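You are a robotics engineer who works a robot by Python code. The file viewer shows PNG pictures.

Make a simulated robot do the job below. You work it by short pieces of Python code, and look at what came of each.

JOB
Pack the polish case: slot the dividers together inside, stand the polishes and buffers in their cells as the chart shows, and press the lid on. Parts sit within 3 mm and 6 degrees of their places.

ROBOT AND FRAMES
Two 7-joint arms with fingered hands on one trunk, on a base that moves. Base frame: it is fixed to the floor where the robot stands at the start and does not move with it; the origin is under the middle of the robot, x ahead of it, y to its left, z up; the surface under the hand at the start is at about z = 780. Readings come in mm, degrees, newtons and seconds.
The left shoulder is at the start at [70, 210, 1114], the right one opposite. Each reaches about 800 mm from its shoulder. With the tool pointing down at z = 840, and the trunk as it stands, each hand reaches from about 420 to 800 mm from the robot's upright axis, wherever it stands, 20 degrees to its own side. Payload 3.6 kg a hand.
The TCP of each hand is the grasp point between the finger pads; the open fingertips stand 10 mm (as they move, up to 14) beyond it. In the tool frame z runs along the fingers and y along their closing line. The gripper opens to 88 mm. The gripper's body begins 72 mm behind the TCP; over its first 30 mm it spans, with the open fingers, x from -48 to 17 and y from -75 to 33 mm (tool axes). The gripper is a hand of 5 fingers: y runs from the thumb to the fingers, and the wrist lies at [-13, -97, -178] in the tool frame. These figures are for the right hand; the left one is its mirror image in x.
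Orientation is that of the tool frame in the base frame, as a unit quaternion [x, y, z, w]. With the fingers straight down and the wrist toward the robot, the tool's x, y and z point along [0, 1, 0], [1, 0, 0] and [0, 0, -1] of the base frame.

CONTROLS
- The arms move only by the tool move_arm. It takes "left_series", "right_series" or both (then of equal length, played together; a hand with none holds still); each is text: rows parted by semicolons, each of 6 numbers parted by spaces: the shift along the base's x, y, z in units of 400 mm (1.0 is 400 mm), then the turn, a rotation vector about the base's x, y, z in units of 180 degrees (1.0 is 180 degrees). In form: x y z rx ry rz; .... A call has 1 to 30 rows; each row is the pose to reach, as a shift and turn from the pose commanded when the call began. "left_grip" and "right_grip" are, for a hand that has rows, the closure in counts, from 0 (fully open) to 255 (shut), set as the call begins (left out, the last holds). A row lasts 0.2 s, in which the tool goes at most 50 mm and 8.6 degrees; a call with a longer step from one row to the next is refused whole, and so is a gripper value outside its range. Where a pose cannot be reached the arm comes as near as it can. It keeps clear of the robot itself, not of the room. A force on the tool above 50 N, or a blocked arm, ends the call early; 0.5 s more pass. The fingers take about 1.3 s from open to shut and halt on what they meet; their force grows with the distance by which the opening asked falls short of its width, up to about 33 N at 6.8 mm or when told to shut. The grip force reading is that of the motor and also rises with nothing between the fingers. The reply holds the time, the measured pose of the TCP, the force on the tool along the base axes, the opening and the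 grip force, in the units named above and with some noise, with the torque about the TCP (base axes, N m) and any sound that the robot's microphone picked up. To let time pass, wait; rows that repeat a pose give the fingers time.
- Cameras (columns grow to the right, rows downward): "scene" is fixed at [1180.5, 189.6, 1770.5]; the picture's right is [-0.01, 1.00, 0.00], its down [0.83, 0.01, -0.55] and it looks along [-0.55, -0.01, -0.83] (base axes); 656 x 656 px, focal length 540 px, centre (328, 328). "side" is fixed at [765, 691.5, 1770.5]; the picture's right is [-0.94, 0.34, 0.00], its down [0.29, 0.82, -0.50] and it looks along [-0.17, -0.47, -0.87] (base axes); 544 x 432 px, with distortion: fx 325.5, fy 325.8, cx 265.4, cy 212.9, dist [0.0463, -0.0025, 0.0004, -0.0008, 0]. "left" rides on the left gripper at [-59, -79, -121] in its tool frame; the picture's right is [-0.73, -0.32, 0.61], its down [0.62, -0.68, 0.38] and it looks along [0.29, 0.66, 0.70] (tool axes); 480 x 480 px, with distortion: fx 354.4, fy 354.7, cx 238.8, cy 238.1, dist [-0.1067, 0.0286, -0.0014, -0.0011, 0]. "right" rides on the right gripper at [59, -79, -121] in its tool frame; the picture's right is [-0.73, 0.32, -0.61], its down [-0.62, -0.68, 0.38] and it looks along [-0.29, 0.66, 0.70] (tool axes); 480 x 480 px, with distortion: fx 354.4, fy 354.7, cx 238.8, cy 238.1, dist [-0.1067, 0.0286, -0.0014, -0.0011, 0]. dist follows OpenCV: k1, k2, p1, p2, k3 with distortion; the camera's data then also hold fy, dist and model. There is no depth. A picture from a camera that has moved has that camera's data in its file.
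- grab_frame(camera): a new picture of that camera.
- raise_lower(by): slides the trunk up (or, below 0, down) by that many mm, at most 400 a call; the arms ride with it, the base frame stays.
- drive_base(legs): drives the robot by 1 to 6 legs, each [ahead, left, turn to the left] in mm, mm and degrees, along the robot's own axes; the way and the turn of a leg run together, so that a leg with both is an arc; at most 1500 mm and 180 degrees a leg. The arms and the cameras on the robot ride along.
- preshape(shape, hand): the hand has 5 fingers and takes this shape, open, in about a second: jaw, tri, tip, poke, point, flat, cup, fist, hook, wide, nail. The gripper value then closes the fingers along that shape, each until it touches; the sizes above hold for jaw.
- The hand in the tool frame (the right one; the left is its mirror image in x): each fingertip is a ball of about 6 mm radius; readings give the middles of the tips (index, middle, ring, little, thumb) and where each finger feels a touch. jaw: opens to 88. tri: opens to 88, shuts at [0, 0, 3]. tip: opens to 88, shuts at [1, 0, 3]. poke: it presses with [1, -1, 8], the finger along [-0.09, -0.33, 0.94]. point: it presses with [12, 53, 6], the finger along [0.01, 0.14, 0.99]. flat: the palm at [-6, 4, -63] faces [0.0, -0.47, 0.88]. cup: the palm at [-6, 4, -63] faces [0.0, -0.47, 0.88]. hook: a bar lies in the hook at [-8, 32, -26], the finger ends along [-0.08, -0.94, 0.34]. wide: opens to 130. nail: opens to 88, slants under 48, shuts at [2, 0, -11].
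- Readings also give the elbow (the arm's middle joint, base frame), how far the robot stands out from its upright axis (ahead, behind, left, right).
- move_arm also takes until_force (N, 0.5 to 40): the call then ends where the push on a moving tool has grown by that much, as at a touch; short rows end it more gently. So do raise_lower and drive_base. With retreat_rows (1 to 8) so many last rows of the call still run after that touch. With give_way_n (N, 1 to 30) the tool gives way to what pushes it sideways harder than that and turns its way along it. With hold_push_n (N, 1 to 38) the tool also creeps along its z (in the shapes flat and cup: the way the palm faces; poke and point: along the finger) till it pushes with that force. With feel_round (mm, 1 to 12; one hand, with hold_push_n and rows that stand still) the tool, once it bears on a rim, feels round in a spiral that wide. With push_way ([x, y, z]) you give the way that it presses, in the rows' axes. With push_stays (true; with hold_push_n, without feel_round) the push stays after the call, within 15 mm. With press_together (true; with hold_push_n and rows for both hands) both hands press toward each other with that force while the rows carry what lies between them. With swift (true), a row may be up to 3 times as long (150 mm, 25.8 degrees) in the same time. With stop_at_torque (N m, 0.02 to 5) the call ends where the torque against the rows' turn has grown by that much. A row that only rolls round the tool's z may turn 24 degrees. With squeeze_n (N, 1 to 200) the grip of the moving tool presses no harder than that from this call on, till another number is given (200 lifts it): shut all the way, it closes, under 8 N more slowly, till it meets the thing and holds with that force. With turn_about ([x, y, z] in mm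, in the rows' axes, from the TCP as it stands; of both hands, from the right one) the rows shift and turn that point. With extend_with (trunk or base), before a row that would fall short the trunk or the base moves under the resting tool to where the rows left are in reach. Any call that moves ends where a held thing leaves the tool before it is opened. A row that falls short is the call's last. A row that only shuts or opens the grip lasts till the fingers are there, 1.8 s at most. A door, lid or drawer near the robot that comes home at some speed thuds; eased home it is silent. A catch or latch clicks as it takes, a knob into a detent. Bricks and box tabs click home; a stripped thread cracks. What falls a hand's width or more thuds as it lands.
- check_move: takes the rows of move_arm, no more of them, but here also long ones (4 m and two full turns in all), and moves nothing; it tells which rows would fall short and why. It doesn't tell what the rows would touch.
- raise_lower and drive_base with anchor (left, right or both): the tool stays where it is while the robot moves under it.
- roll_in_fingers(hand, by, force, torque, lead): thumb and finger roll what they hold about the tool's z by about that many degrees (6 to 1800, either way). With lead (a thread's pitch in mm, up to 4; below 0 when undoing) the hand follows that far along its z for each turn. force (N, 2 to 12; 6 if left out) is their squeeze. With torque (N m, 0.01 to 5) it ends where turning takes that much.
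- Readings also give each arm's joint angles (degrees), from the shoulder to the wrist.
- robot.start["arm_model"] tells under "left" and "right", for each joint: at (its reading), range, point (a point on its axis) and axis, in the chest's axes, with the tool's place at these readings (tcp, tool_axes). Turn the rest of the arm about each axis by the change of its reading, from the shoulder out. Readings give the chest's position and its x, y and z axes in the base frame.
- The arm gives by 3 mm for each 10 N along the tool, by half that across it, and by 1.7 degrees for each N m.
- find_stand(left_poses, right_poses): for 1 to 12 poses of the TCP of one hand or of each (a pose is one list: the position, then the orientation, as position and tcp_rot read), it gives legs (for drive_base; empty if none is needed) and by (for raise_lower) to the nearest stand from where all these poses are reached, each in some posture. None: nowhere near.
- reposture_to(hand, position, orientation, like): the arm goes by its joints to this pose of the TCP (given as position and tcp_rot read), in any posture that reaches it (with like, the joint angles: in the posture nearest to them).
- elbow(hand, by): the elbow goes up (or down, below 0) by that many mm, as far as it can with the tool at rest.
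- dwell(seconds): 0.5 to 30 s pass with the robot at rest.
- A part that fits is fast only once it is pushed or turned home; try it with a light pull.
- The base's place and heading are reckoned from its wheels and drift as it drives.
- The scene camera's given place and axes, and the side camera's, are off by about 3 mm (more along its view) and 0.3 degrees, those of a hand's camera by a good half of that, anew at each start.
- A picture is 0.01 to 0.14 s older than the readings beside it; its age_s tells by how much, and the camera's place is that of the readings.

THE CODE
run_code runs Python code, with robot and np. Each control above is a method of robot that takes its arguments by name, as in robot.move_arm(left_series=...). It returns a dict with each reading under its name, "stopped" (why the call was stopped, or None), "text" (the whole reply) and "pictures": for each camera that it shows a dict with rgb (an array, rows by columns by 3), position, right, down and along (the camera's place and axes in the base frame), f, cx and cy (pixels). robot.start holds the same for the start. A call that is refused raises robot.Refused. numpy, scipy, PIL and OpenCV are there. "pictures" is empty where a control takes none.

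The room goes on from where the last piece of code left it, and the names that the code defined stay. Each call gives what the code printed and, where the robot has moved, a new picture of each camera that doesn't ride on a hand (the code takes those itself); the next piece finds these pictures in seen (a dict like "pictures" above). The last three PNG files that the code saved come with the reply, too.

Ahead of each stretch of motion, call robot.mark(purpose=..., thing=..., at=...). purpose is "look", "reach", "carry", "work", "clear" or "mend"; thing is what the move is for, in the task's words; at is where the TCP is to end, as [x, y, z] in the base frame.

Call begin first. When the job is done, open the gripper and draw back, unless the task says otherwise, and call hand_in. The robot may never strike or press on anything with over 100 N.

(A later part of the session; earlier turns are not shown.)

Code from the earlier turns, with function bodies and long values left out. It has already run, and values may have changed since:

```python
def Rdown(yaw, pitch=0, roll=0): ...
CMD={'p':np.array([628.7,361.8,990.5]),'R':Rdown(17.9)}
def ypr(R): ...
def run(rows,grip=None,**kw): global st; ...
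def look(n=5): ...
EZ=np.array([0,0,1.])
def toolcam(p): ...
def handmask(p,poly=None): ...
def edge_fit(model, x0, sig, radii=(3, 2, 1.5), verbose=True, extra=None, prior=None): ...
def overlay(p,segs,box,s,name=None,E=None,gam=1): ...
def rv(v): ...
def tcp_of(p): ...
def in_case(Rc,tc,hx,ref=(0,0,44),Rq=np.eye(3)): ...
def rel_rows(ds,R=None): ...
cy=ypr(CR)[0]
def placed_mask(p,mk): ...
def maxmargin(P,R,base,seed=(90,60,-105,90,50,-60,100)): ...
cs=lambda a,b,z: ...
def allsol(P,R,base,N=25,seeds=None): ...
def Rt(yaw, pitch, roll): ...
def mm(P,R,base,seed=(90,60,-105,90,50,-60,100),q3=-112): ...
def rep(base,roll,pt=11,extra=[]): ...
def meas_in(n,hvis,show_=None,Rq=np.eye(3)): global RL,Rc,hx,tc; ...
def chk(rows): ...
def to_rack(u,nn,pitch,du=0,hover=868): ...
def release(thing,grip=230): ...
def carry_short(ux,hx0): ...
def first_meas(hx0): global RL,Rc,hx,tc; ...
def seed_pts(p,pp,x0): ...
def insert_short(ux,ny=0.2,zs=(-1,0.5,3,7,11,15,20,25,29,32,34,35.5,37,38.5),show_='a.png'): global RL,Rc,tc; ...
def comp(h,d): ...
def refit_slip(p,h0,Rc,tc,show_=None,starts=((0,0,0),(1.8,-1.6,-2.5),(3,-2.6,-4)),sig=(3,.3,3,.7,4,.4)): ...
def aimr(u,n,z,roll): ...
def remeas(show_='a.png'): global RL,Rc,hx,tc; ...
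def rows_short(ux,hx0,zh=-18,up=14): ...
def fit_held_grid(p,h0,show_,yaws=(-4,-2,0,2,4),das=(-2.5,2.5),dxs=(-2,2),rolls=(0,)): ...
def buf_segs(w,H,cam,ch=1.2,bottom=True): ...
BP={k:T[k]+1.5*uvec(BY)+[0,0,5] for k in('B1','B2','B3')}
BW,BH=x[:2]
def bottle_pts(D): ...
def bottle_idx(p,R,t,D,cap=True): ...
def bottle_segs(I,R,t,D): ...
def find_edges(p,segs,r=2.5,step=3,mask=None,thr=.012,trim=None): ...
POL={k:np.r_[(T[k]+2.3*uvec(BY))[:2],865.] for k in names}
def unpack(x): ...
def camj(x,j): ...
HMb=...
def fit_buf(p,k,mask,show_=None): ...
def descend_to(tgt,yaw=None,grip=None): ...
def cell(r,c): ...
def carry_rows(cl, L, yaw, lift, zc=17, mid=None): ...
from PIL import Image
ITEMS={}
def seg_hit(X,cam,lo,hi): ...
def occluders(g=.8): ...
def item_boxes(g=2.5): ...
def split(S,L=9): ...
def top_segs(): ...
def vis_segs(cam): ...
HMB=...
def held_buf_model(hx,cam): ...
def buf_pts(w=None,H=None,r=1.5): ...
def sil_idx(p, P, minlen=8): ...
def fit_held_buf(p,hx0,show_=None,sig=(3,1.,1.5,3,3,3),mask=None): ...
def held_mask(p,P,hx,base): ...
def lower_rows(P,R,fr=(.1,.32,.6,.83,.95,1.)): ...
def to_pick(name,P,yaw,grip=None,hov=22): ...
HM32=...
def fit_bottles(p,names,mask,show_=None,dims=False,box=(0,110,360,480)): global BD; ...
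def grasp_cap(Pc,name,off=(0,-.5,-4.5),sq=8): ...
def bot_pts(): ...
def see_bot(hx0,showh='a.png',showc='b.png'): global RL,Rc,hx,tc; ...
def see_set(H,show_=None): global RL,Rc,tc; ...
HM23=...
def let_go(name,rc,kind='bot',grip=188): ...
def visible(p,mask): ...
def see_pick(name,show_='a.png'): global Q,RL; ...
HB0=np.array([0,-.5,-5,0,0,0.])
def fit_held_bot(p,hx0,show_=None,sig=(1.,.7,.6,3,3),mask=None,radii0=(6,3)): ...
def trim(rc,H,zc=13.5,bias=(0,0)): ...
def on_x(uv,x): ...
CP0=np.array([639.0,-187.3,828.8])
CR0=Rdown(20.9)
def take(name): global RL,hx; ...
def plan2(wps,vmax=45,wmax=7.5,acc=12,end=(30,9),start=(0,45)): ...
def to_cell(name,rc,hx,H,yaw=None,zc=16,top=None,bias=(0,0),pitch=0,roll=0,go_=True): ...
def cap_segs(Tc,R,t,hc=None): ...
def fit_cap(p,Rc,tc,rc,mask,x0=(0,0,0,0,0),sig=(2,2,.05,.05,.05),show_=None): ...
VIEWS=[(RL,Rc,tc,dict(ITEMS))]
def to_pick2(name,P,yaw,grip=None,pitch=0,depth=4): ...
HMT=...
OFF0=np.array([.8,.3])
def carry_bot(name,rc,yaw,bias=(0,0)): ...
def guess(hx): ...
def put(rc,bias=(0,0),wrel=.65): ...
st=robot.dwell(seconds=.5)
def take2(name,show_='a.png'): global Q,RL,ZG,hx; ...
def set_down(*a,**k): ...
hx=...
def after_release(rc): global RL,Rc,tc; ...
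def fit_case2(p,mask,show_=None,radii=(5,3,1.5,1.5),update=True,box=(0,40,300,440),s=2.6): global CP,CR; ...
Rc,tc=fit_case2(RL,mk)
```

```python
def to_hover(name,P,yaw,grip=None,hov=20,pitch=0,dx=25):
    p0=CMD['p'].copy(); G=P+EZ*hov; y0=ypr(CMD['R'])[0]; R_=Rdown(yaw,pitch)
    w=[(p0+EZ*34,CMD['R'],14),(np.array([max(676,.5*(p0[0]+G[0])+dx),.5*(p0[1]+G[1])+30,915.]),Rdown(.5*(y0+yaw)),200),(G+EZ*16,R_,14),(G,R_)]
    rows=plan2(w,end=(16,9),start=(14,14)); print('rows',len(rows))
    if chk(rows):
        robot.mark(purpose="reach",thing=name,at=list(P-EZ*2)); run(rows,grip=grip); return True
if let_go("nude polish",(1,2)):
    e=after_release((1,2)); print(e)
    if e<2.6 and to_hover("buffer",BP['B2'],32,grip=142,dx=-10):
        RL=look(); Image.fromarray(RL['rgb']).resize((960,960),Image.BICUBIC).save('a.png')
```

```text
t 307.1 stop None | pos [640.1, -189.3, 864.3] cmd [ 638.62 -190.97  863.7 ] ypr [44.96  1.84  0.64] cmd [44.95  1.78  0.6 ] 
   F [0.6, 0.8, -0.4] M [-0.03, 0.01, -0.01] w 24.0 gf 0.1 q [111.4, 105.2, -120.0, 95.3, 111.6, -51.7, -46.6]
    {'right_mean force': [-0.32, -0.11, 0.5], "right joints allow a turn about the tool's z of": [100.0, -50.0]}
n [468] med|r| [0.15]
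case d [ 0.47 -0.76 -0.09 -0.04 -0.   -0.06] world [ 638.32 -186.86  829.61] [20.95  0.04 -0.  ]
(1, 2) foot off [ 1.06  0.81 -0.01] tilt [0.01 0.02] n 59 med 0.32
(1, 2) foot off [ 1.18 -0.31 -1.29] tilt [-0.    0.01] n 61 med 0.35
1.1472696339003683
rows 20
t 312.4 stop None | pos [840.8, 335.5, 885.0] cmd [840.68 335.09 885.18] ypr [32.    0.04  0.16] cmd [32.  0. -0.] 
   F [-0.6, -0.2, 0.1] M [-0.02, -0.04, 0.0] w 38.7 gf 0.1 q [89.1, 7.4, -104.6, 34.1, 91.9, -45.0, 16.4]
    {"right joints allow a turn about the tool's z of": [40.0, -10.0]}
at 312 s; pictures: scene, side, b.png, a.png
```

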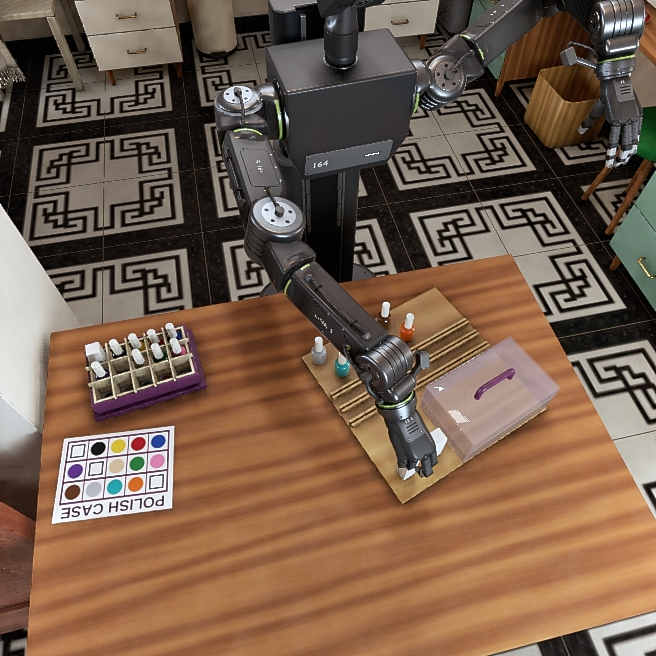

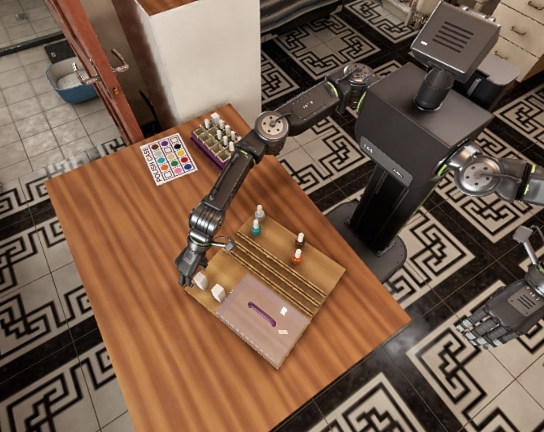

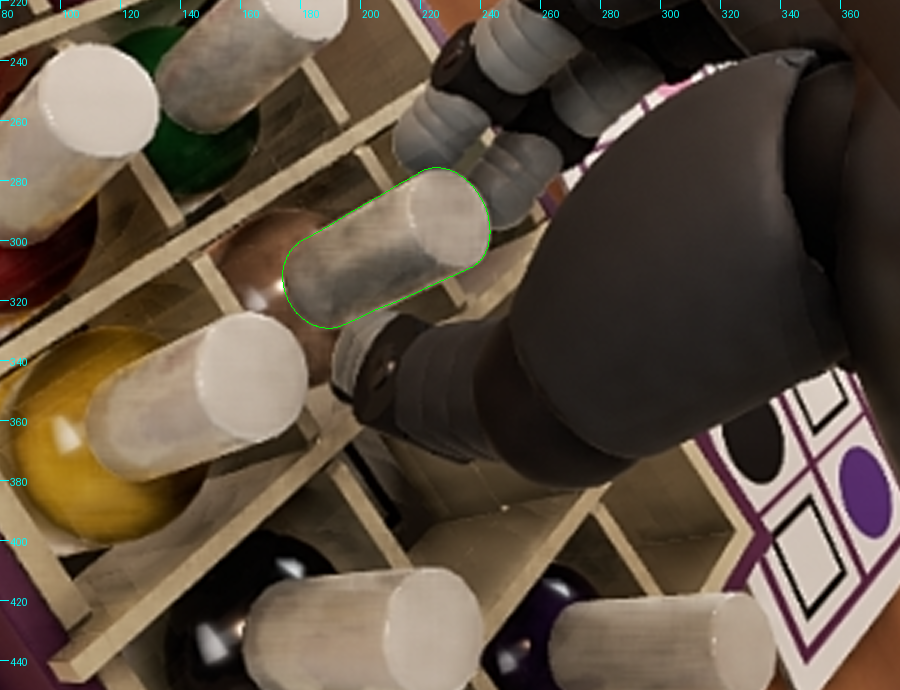

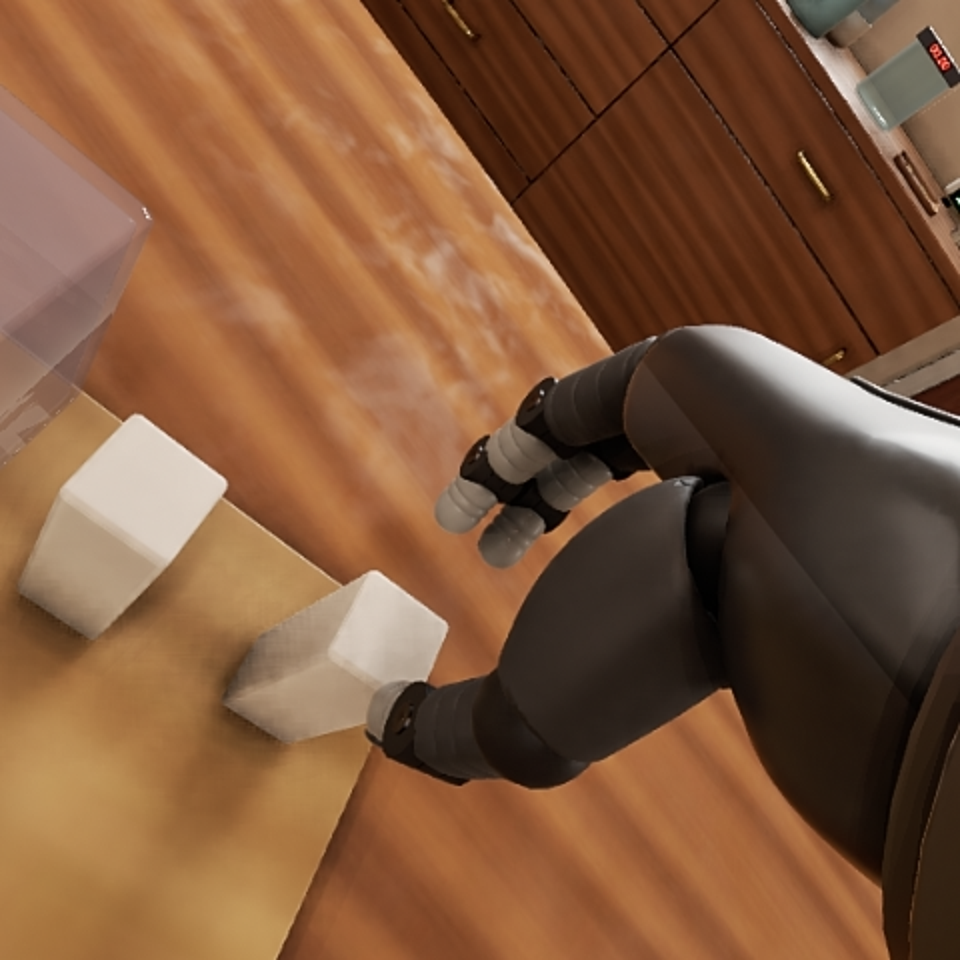

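```python
LIDV=[RL]
def fit_buf2(p,k,mask,show_=None,y0=32):
    P=buf_pts(); x=np.zeros(4); O=BP[k].copy(); O[2]=863.5
    for radii in((8,4),(2,1.5)):
        I=sil_idx(p,P@Rdown(y0+x[3]).T+O+x[:3])
        def m(x):
            Qq=P@Rdown(y0+x[3]).T+O+x[:3]; return [(p,[(Qq[a],Qq[b]) for a,b in I],mask)]
        x,sd,Es=edge_fit(m,x,[3,3,1.,4],radii,prior=np.zeros(4),verbose=radii[0]<5)
    t,R=tcp_of(p); print(k,O+x[:3],'yaw',y0+x[3],'sd',sd,'in tool',R.T@(O+x[:3]-t))
    return O+x[:3],y0+x[3],m(x)[0][1]
b2,y2,S2=fit_buf2(RL,'B2',HMb); b3,y3,S3=fit_buf2(RL,'B3',HMb)
overlay(RL,S2+S3,(0,180,260,400),4,'a.png')
```

```text
n [73] med|r| [0.17]
B2 [840.31 335.05 863.87] yaw 32.562983142261366 sd [0.18 0.06 0.27 0.49] in tool [ 0.65 -2.06 22.14]
n [90] med|r| [0.14]
B3 [801.72 386.62 863.39] yaw 32.54209349536726 sd [0.1  0.08 0.24 0.24] in tool [64.85 -7.25 22.7 ]
at 312 s; pictures: a.png
```

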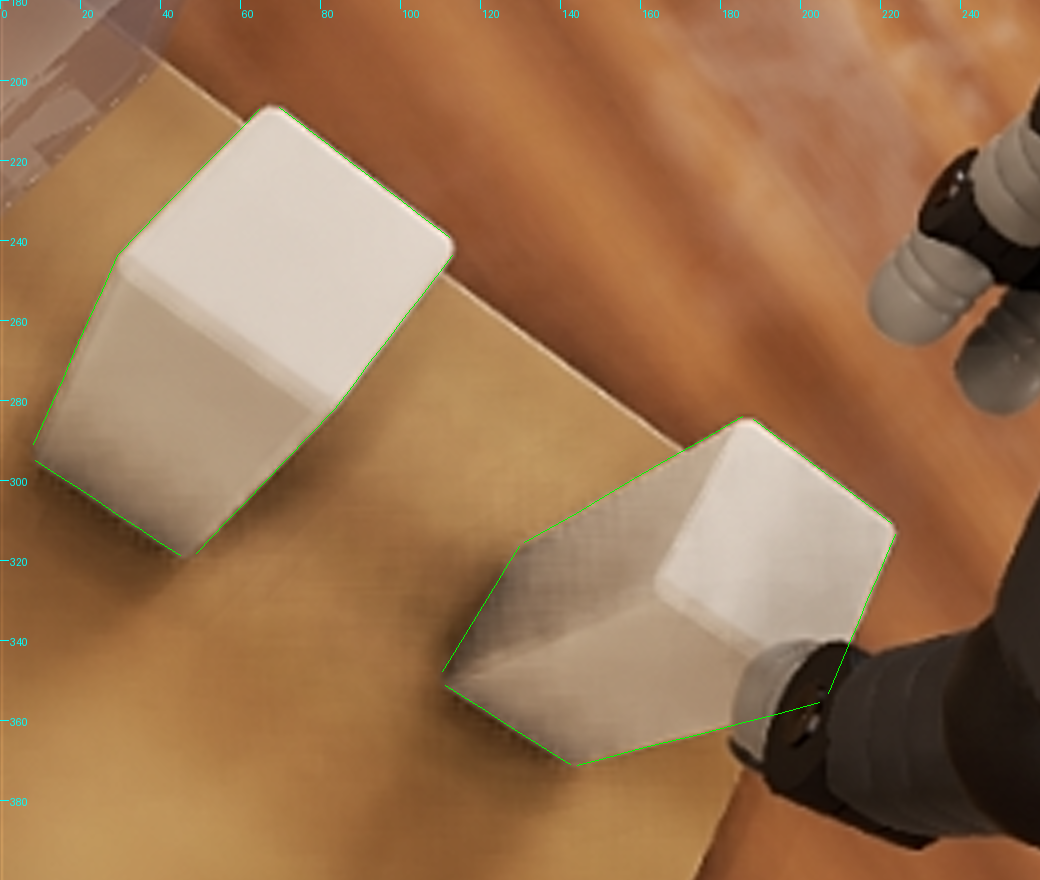

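```python
BP['B3']=b3.copy()
def take_buf(b,yaw,z=-2.6):
    global RL,hx
    t,R=tcp_of(RL); d=b-(t+R@np.array([.4,-1.2,z])); h=np.array([d[0],d[1],0]); Rn=Rdown(yaw)@Rdown(ypr(R)[0]).T@CMD['R']
    run(rel_rows([h*min(1,f*3)+EZ*d[2]*f for f in (.2,.55,.85,1)],Rn))
    run([(CMD['p'],CMD['R'])],grip=255,squeeze_n=10)
    RL=look(); hx=fit_held_buf(RL,np.array([.4,-1,z,0,0,1.]),'a.png'); print(st['right_fingertips'])
take_buf(b2,y2)
```

```text
t 313.7 stop None | pos [840.9, 335.3, 859.1] cmd [839.77 334.84 860.44] ypr [32.61 -0.06  0.1 ] cmd [32.38  0.   -0.  ] 
   F [0.8, -0.7, -0.2] M [0.03, 0.02, -0.02] w 38.7 gf 0.1 q [86.2, 6.8, -104.0, 32.5, 91.1, -42.8, 15.1]
    {"right joints allow a turn about the tool's z of": [40.0, -10.0]}
t 315.4 stop None | pos [841.0, 335.3, 859.1] cmd [839.77 334.84 860.44] ypr [32.61 -0.1  -0.06] cmd [32.38  0.   -0.  ] 
   F [0.2, 0.5, 0.5] M [0.01, -0.01, -0.02] w 21.9 gf 10.5 q [86.2, 6.8, -104.0, 32.4, 91.2, -42.9, 15.0]
    {'right_mean force': [-0.08, -0.15, 0.11], 'right_touch': [[7.0, 11.4, 2.8], [-7.7, 12.1, 2.2], None, None, [-0.5, -13.8, 1.6]], "right joints allow a turn about the tool's z of": [40.0, -10.0]}
n [64] med|r| [0.1]
held [ 0.34  0.6  -2.95  0.26 -0.85  0.26] sd [0.29 0.51 0.59 0.29 0.18 0.53]
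[[7.4, 16.0, 3.3], [-8.2, 15.8, 2.3], [-21.2, -6.0, -49.8], [-29.8, -5.7, -56.1], [0.1, -17.8, 1.3]]
at 315 s; pictures: scene, side, a.png
```

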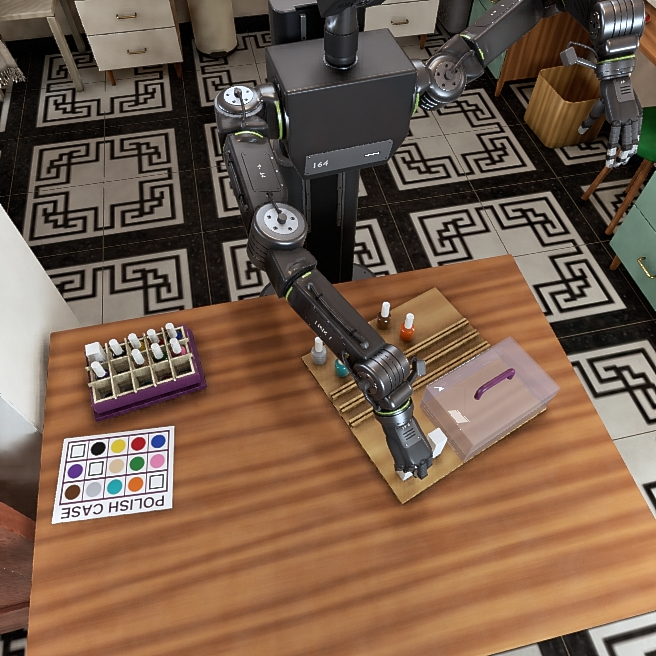

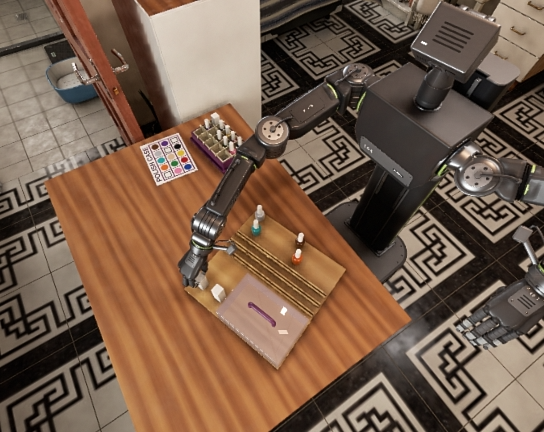

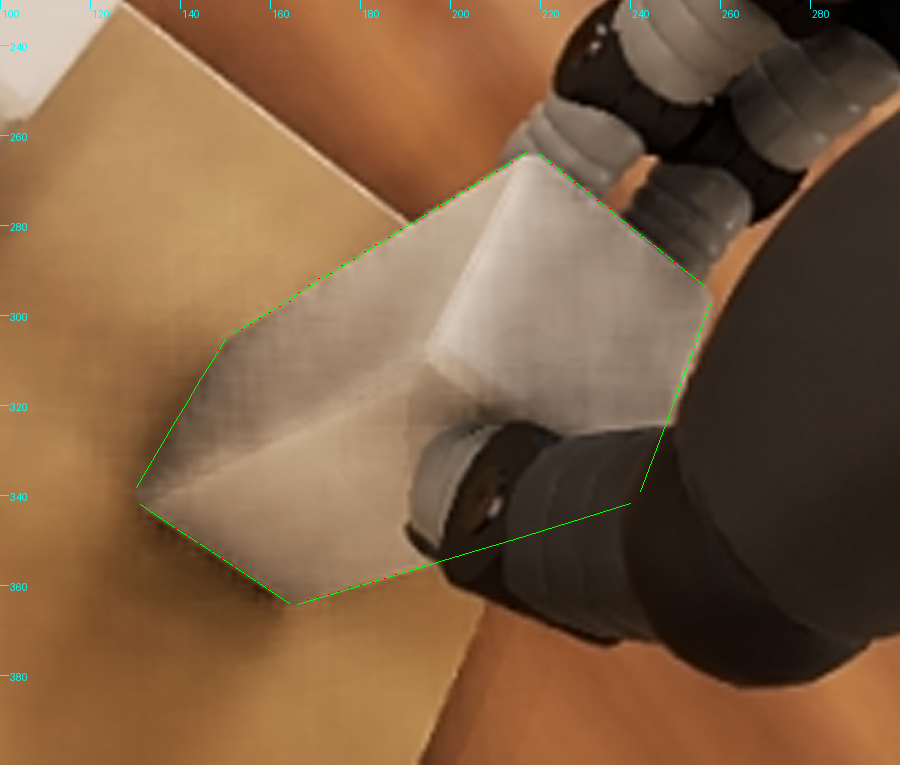

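```python
def carry_buf(rc,bias,lift=45,mid=None):
    global RL,hx,Rc,tc
    p0=CMD['p'].copy(); y0=ypr(CMD['R'])[0]; g=hx.copy(); g[3]+=.7; R_=Rdown(cy+g[5],g[3],-g[4])
    foot=g[:3]+rv(g[3:6])@[0,0,BH]; P_=CP0+CR0@np.r_[cell(*rc)+bias-OFF0*.5,-16]-R_@foot; zt=CP0[2]+48+foot[2]
    w=[(p0+EZ*lift,CMD['R'],22),(np.array([.5*(p0[0]+P_[0])+10,.5*(p0[1]+P_[1]),zt+2]),Rdown(.5*(y0+cy)),200),(np.r_[P_[:2],zt+5],R_,18),(P_,R_)]
    rows=plan2(w,end=(26,10)); print('rows',len(rows))
    if chk(rows):
        robot.mark(purpose="carry",thing="buffer",at=list(P_-EZ*49)); run(rows)
        RL=look(); hx=fit_held_buf(RL,hx,'a.png'); Rc,tc=fit_case2(RL,held_mask(RL,buf_pts(),hx,HMB),'b.png'); VIEWS.append((RL,Rc,tc,dict(ITEMS)))
        in_case(Rc,tc,hx,ref=(0,0,BH)); print(cell(*rc))
carry_buf((1,1),np.array([0,1.]))
fit_cap(RL,Rc,tc,(0,1),HMB,sig=(3,3,.05,.05,.05)); fit_cap(RL,Rc,tc,(0,1),HMB,sig=(3,3,3,.05,.05));
```

```text
rows 21
t 320.8 stop None | pos [653.9, -222.3, 915.4] cmd [ 653.09 -223.35  913.98] ypr [21.44  0.88  0.74] cmd [21.2   0.96  0.85] 
   F [-0.4, 0.6, 0.2] M [-0.03, 0.01, 0.0] w 21.3 gf 10.1 q [113.3, 108.3, -109.8, 99.5, 92.4, -56.6, -13.5]
    {'right_touch': [[6.3, 12.5, 2.7], [-7.4, 12.0, 3.1], None, None, [-0.1, -13.6, 2.1]], "right joints allow a turn about the tool's z of": [70.0, -50.0]}
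n [69] med|r| [0.06]
held [-0.16  0.75 -2.9   0.87  0.15  0.06] sd [0.28 0.47 0.55 0.28 0.17 0.47]
n [591] med|r| [0.27]
case d [-0.45  2.13  0.75  0.1  -0.05  0.01] world [ 640.47 -186.52  828.87] [20.94 -0.1  -0.05]
part in case [-36.63   2.08 -17.92] rot [-0.07  1.05 -0.64]
[-38.   0.]
(0, 1) foot off [ 1.23  0.39 -0.01] tilt [0.01 0.01] n 56 med 0.24
(0, 1) foot off [ 1.61  0.11 -1.16] tilt [-0.    0.01] n 55 med 0.18
at 321 s; pictures: scene, side, a.png, b.png
```

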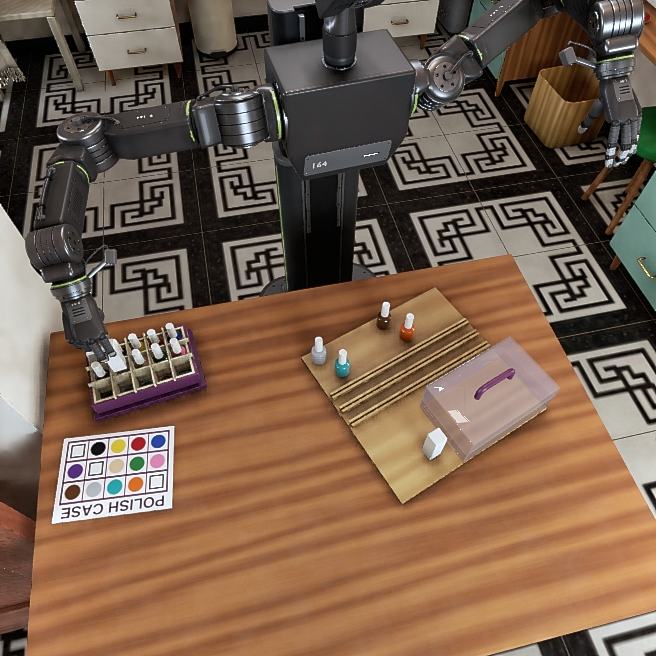

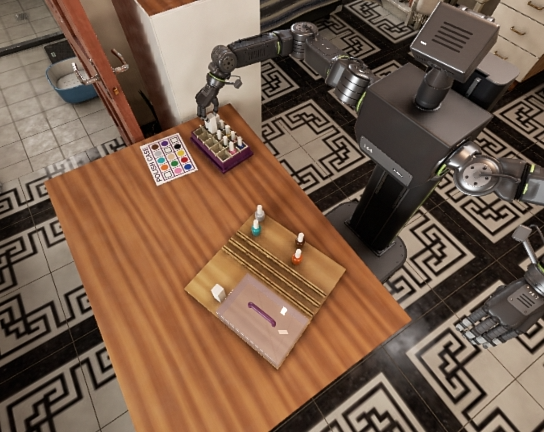

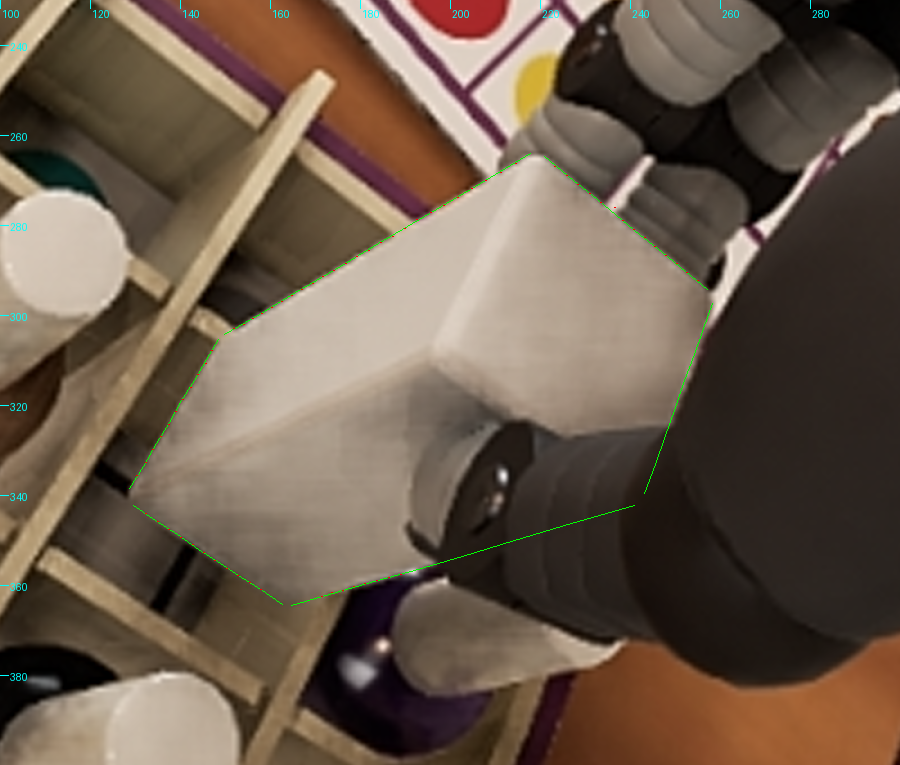

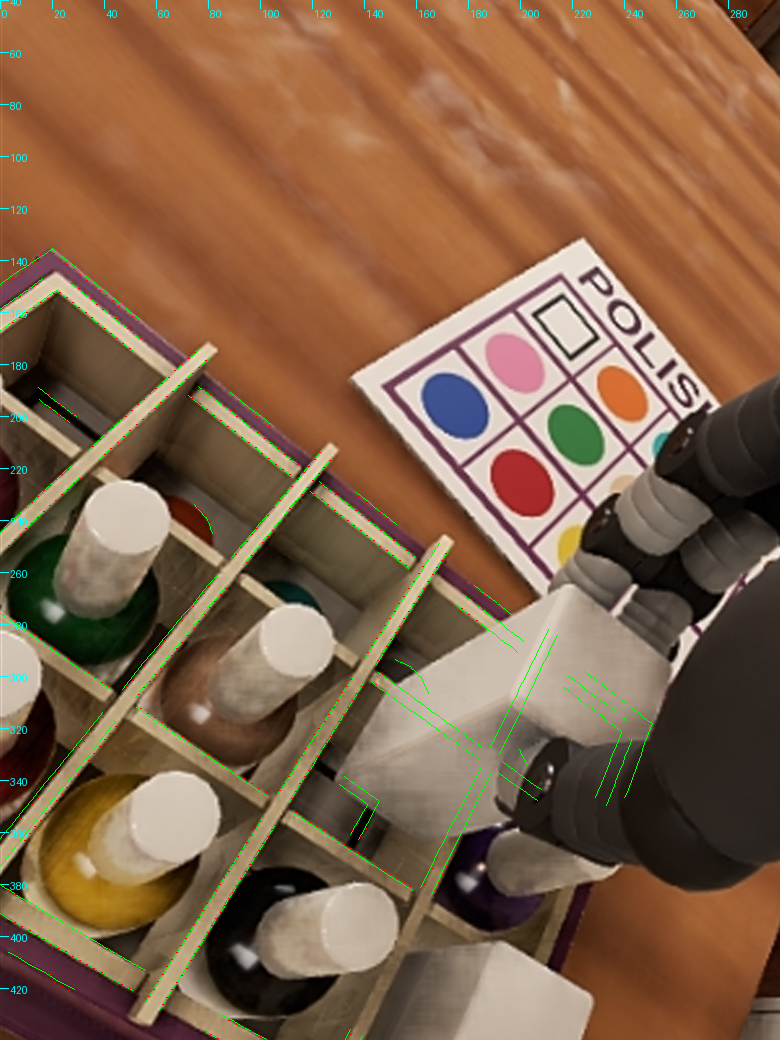

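```python
ok=set_down((1,1),BH,bias=np.array([-.7,.8]),wrel=.7); pp=see_set(BH); VIEWS.append((RL,Rc,tc,dict(ITEMS)))
in_case(Rc,tc,hx,ref=(0,0,0))
th=np.array(st['right_fingertips'][4]); print('thumb in case',Rc.T@(th-tc),st['right_fingertips'])
Tc=toolcam(RL); P=buf_pts()@rv(hx[3:6]).T+hx[:3]
overlay(Tc,[(P[a],P[b]) for a,b in sil_idx(Tc,P)],(80,230,330,470),4,'a.png')
```

```text
rel-abs [-0.25 -0.76  1.95]
expected now at entry [-0.67  0.93]
t 324.5 stop stopped in row 15 (right hand): the force on the tool changed by as much as was asked; the commanded pose now lies on the row's line, as far along as the tool got | pos [652.1, -224.3, 864.9] cmd [ 652.1 -224.3  864.9] ypr [20.78  0.96 -0.18] cmd [20.78  0.96 -0.18] 
   F [0.7, -0.2, 1.7] M [0.0, -0.02, -0.01] w 20.4 gf 10.3 q [114.4, 108.9, -120.0, 98.9, 89.8, -47.2, -14.0]
    {'right_touch': [[7.3, 12.1, 3.0], [-7.2, 11.5, 3.1], None, None, [0.4, -14.1, 1.7]], "right joints allow a turn about the tool's z of": [70.0, -70.0], 'stopped in row 15 (right hand)': "the force on the tool changed by as much as was asked; the commanded pose now lies on the row's line, as far along as the tool got"}
went down 49.07848324318957 of 52.638674062298946
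n [544] med|r| [0.27]
case d [-0.45 -0.91 -0.59  0.01  0.14 -0.22] world [ 639.77 -187.26  829.46] [21.16 -0.01  0.14]
part in case [-38.49  -0.43  32.78] rot [-0.11 -0.06  0.41]
part in case [-38.42  -0.56 -39.36] rot [-0.11 -0.06  0.41]
thumb in case [-38.06 -19.03 -34.85] [[7.6, 15.9, 3.7], [-6.1, 16.7, 3.1], [-20.6, -3.0, -54.3], [-30.3, -4.4, -59.5], [0.1, -17.8, 1.3]]
at 324 s; pictures: scene, side, a.png
```

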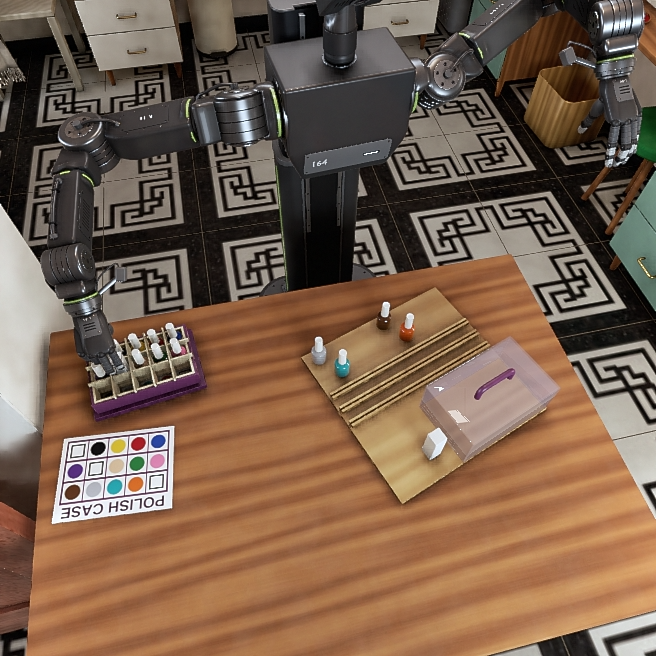

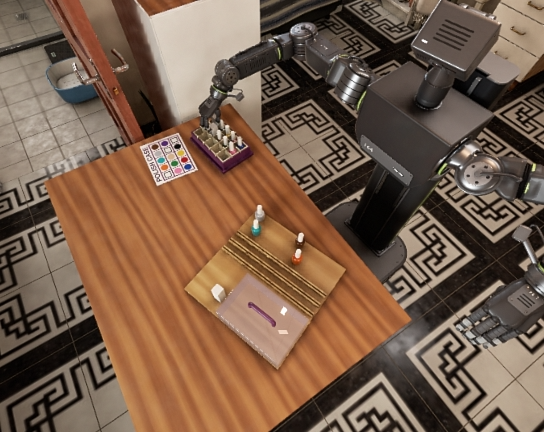

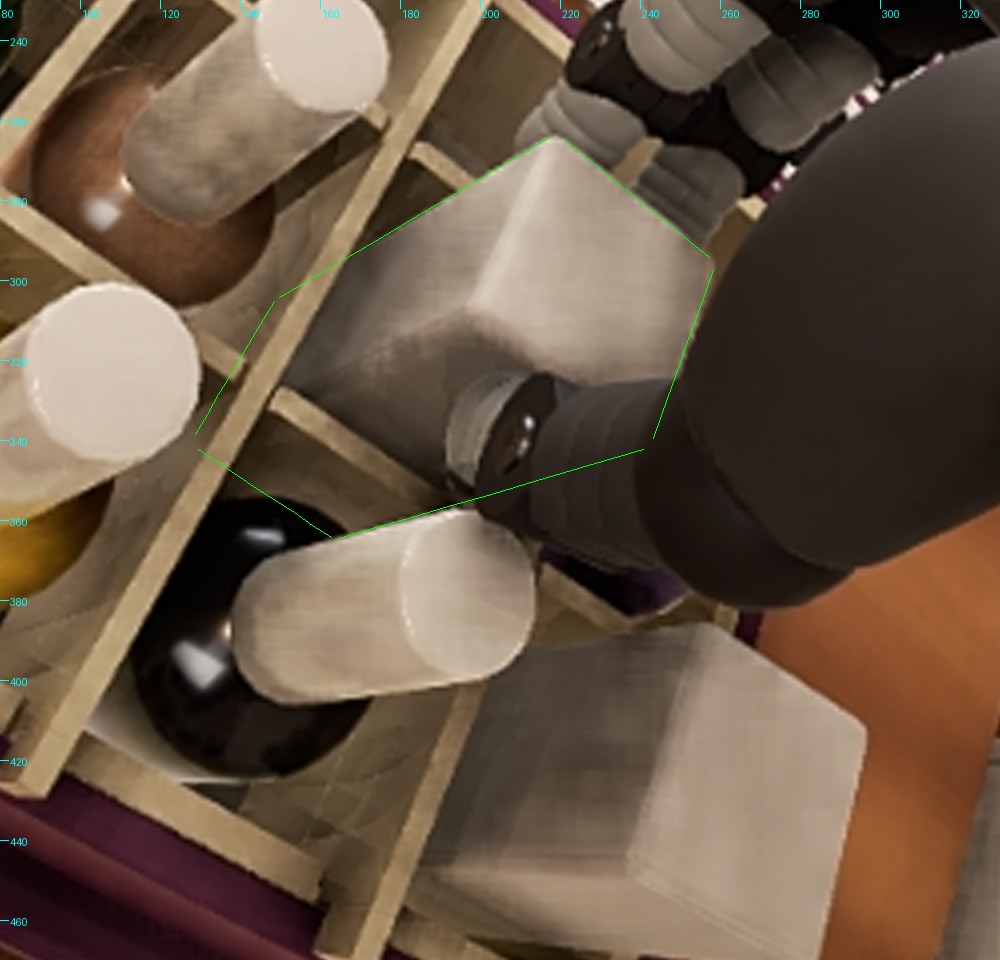

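```python
ok=let_go("buffer",(1,1),kind='buf',grip=177); print(ok,st['right_fingertips'])
RL=look(); Rc,tc=fit_case2(RL,HM32); VIEWS.append((RL,Rc,tc,dict(ITEMS)))
x,S=fit_cap(RL,Rc,tc,(0,1),HM32,sig=(3,3,.05,1,1))
Tc=toolcam(RL); P=buf_pts()@Rc.T+tc+Rc@np.r_[cell(1,1),32.8-BH]
overlay(Tc,S+[(P[a],P[b]) for a,b in sil_idx(Tc,P)],(80,230,330,470),4,'a.png')
```

```text
t 325.4 stop None | pos [652.7, -223.6, 864.7] cmd [ 652.37 -224.44  864.4 ] ypr [20.78  0.96 -0.18] cmd [20.58  0.89 -0.19] 
   F [0.8, 0.1, 0.3] M [0.0, -0.01, 0.04] w 26.3 gf 0.1 q [114.3, 109.0, -120.1, 99.0, 89.7, -47.2, -14.0]
    {'right_mean force': [0.41, -0.12, 1.38], "right joints allow a turn about the tool's z of": [70.0, -70.0]}
True [[8.2, 18.9, 4.8], [-6.8, 19.2, 3.7], [-20.6, -3.0, -54.3], [-30.3, -4.4, -59.5], [-0.4, -20.3, 1.3]]
n [571] med|r| [0.26]
case d [-1.2  -0.36  0.96 -0.01  0.12  0.01] world [ 639.87 -188.51  828.51] [21.15  0.01  0.12]
(0, 1) foot off [ 1.91 -0.1  -0.01] tilt [-0.96  0.42] n 52 med 0.24
at 325 s; pictures: scene, side, a.png
```

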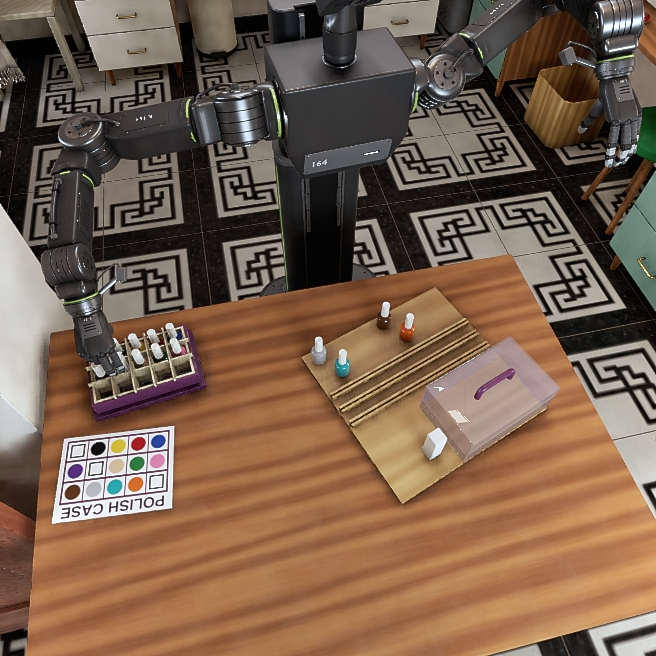

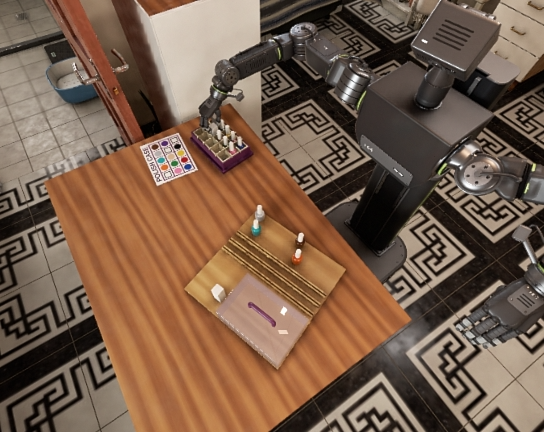

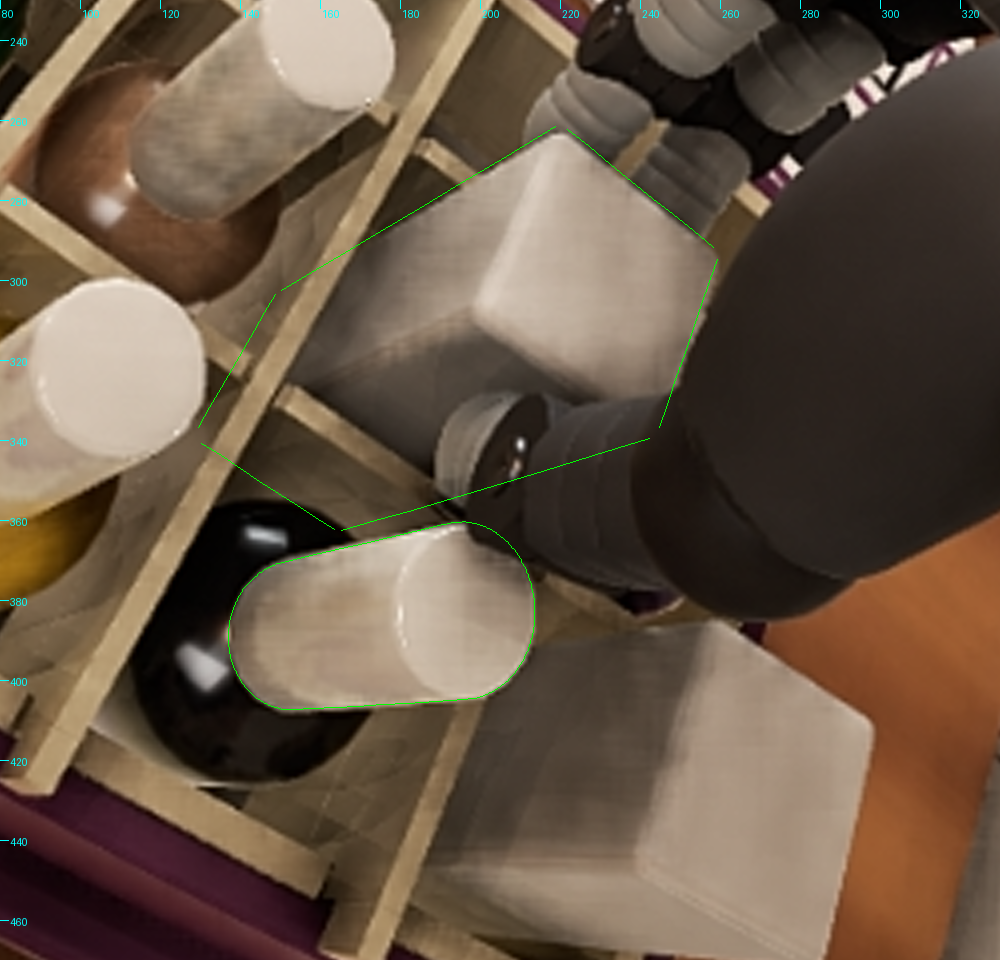

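```python
def to_pick2(name,P,yaw,grip=None,pitch=0,depth=4,start=(14,14)):
    p0=CMD['p'].copy(); G=P-EZ*(depth-.5); y0=ypr(CMD['R'])[0]; R_=Rdown(yaw,pitch)
    w=[(p0+EZ*34,CMD['R'],14),(np.array([max(676,.5*(p0[0]+G[0])+25),.5*(p0[1]+G[1])+30,918.]),Rdown(.5*(y0+yaw)),200),(G+EZ*44,R_,20),(G,R_)]
    rows=plan2(w,end=(26,9),start=start); print('rows',len(rows))
    if chk(rows):
        robot.mark(purpose="reach",thing=name,at=list(G)); run(rows,grip=grip); return True
HM23_,HMT_=HM23,HMT
HM23=HM23|HM32; HMT=HMT|handmask(RL,[(258,296),(247,330),(205,331),(186,338),(181,358),(205,384),(245,390),(285,393),(335,356)])
if to_pick2("orange polish",POL['orange'],46,start=(10,5)): print(take2('orange'))
HM23,HMT=HM23_,HMT_
```

```text
rows 23
t 331.2 stop None | pos [538.8, 356.8, 863.2] cmd [540.44 356.33 861.5 ] ypr [46.06 -0.    0.  ] cmd [46. -0.  0.] 
   F [0.2, 0.7, 0.5] M [0.02, 0.0, 0.01] w 26.3 gf 0.1 q [96.1, 22.7, -110.9, 115.6, 48.0, -59.3, 81.3]
    {"right joints allow a turn about the tool's z of": [110.0, -40.0]}
n [180] med|r| [0.3]
common [-0.12  0.84  0.05] sd [0.49 0.48 0.2 ] own [ 0.17  0.01 -0.18  0.09] dims 
['brown', 'orange'] cap in tool [-1.19  0.4  -1.61]
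t 332.9 stop None | pos [540.5, 356.9, 858.3] cmd [541.33 356.06 859.82] ypr [46.06 -0.15  0.06] cmd [46. -0.  0.] 
   F [-0.2, -0.6, 0.3] M [0.0, -0.02, 0.01] w 8.0 gf 7.5 q [95.7, 22.8, -111.1, 115.3, 47.7, -59.0, 81.2]
    {'right_mean force': [-0.2, 0.25, 0.03], 'right_touch': [[4.5, 4.8, 4.2], [-4.4, 4.9, 2.3], None, None, [-0.2, -8.4, 2.8]], "right joints allow a turn about the tool's z of": [110.0, -40.0]}
n [89] med|r| [0.29]
held [-0.38  0.45 -4.89  1.26 -0.35] sd [0.2  0.29 0.36 0.2  0.17] foot [-0.83 -1.18 69.51]
[[8.1, 7.1, 4.1], [-7.5, 7.4, 2.8], [-20.8, -6.4, -51.0], [-30.3, -7.3, -55.2], [-0.1, -12.2, 2.2]]
True
at 333 s; pictures: scene, side, a.png
```

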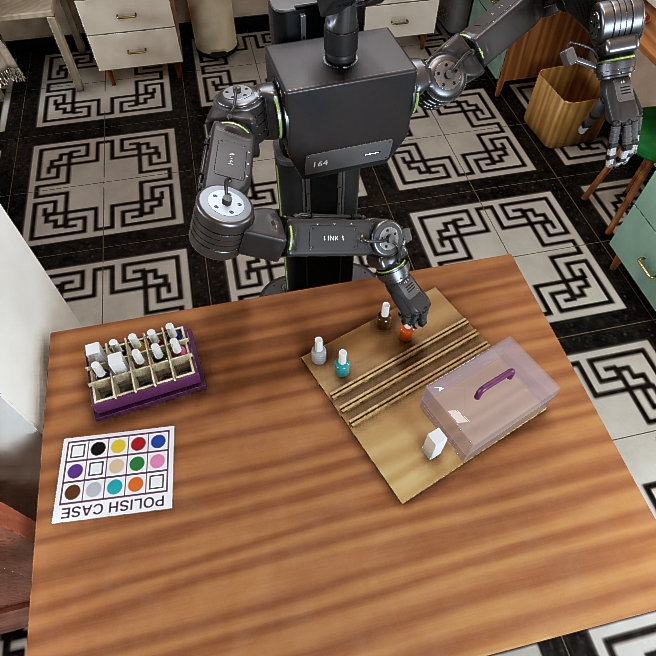

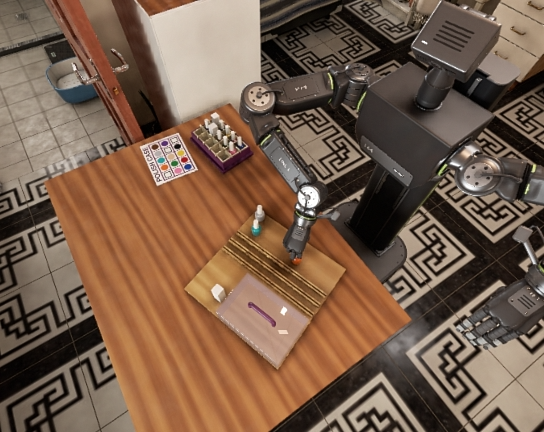

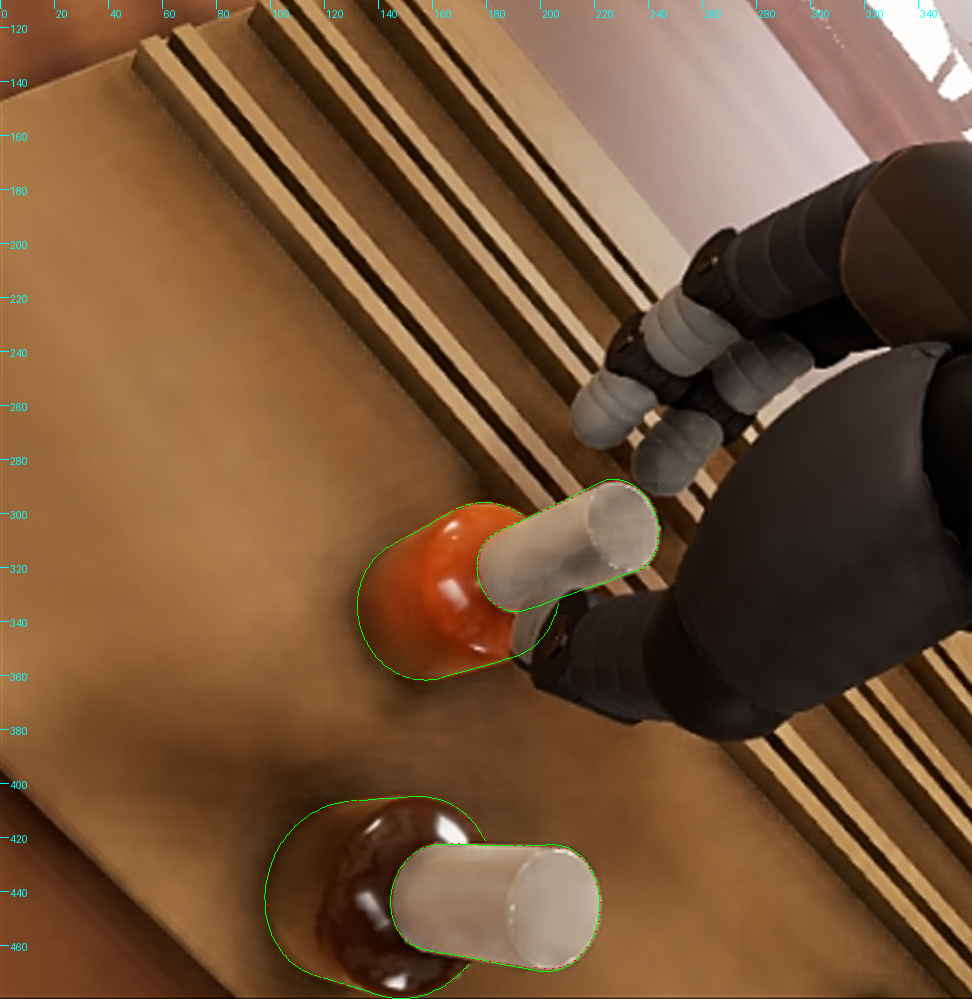

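```python
ZG=-5.3; hx=fit_held_bot(RL,HB0)
carry_bot('orange',(2,3),cy+24,bias=(-.5,0))
```

```text
n [88] med|r| [0.27]
held [ 0.03 -0.17 -5.71  0.95 -0.53] sd [0.2  0.28 0.35 0.19 0.16] foot [-0.65 -1.41 68.69]
rows 21
t 338.3 stop None | pos [662.4, -138.3, 913.9] cmd [ 661.38 -138.87  913.52] ypr [44.97  1.68  0.45] cmd [44.94  1.98  0.42] 
   F [0.1, 0.5, -0.6] M [0.0, -0.01, 0.0] w 7.8 gf 8.1 q [111.5, 100.2, -113.0, 101.0, 105.6, -54.7, -31.8]
    {'right_touch': [[5.3, 3.2, 2.9], [-5.1, 5.9, 3.1], None, None, [-0.2, -7.7, 2.3]], "right joints allow a turn about the tool's z of": [80.0, -50.0]}
n [95] med|r| [0.23]
held [-0.2  -0.13 -5.77  1.02  0.56] sd [0.21 0.29 0.36 0.18 0.15] foot [ 0.52 -1.46 68.63]
n [530] med|r| [0.24]
case d [ 1.4  -0.46 -0.06  0.21 -0.04  0.27] world [ 638.94 -187.38  828.56] [20.89 -0.21 -0.04]
part in case [ 38.98  38.25 -16.8 ] rot [ -0.76   1.07 -24.19]
[38. 38.]
at 338 s; pictures: scene, side, a.png, b.png
```

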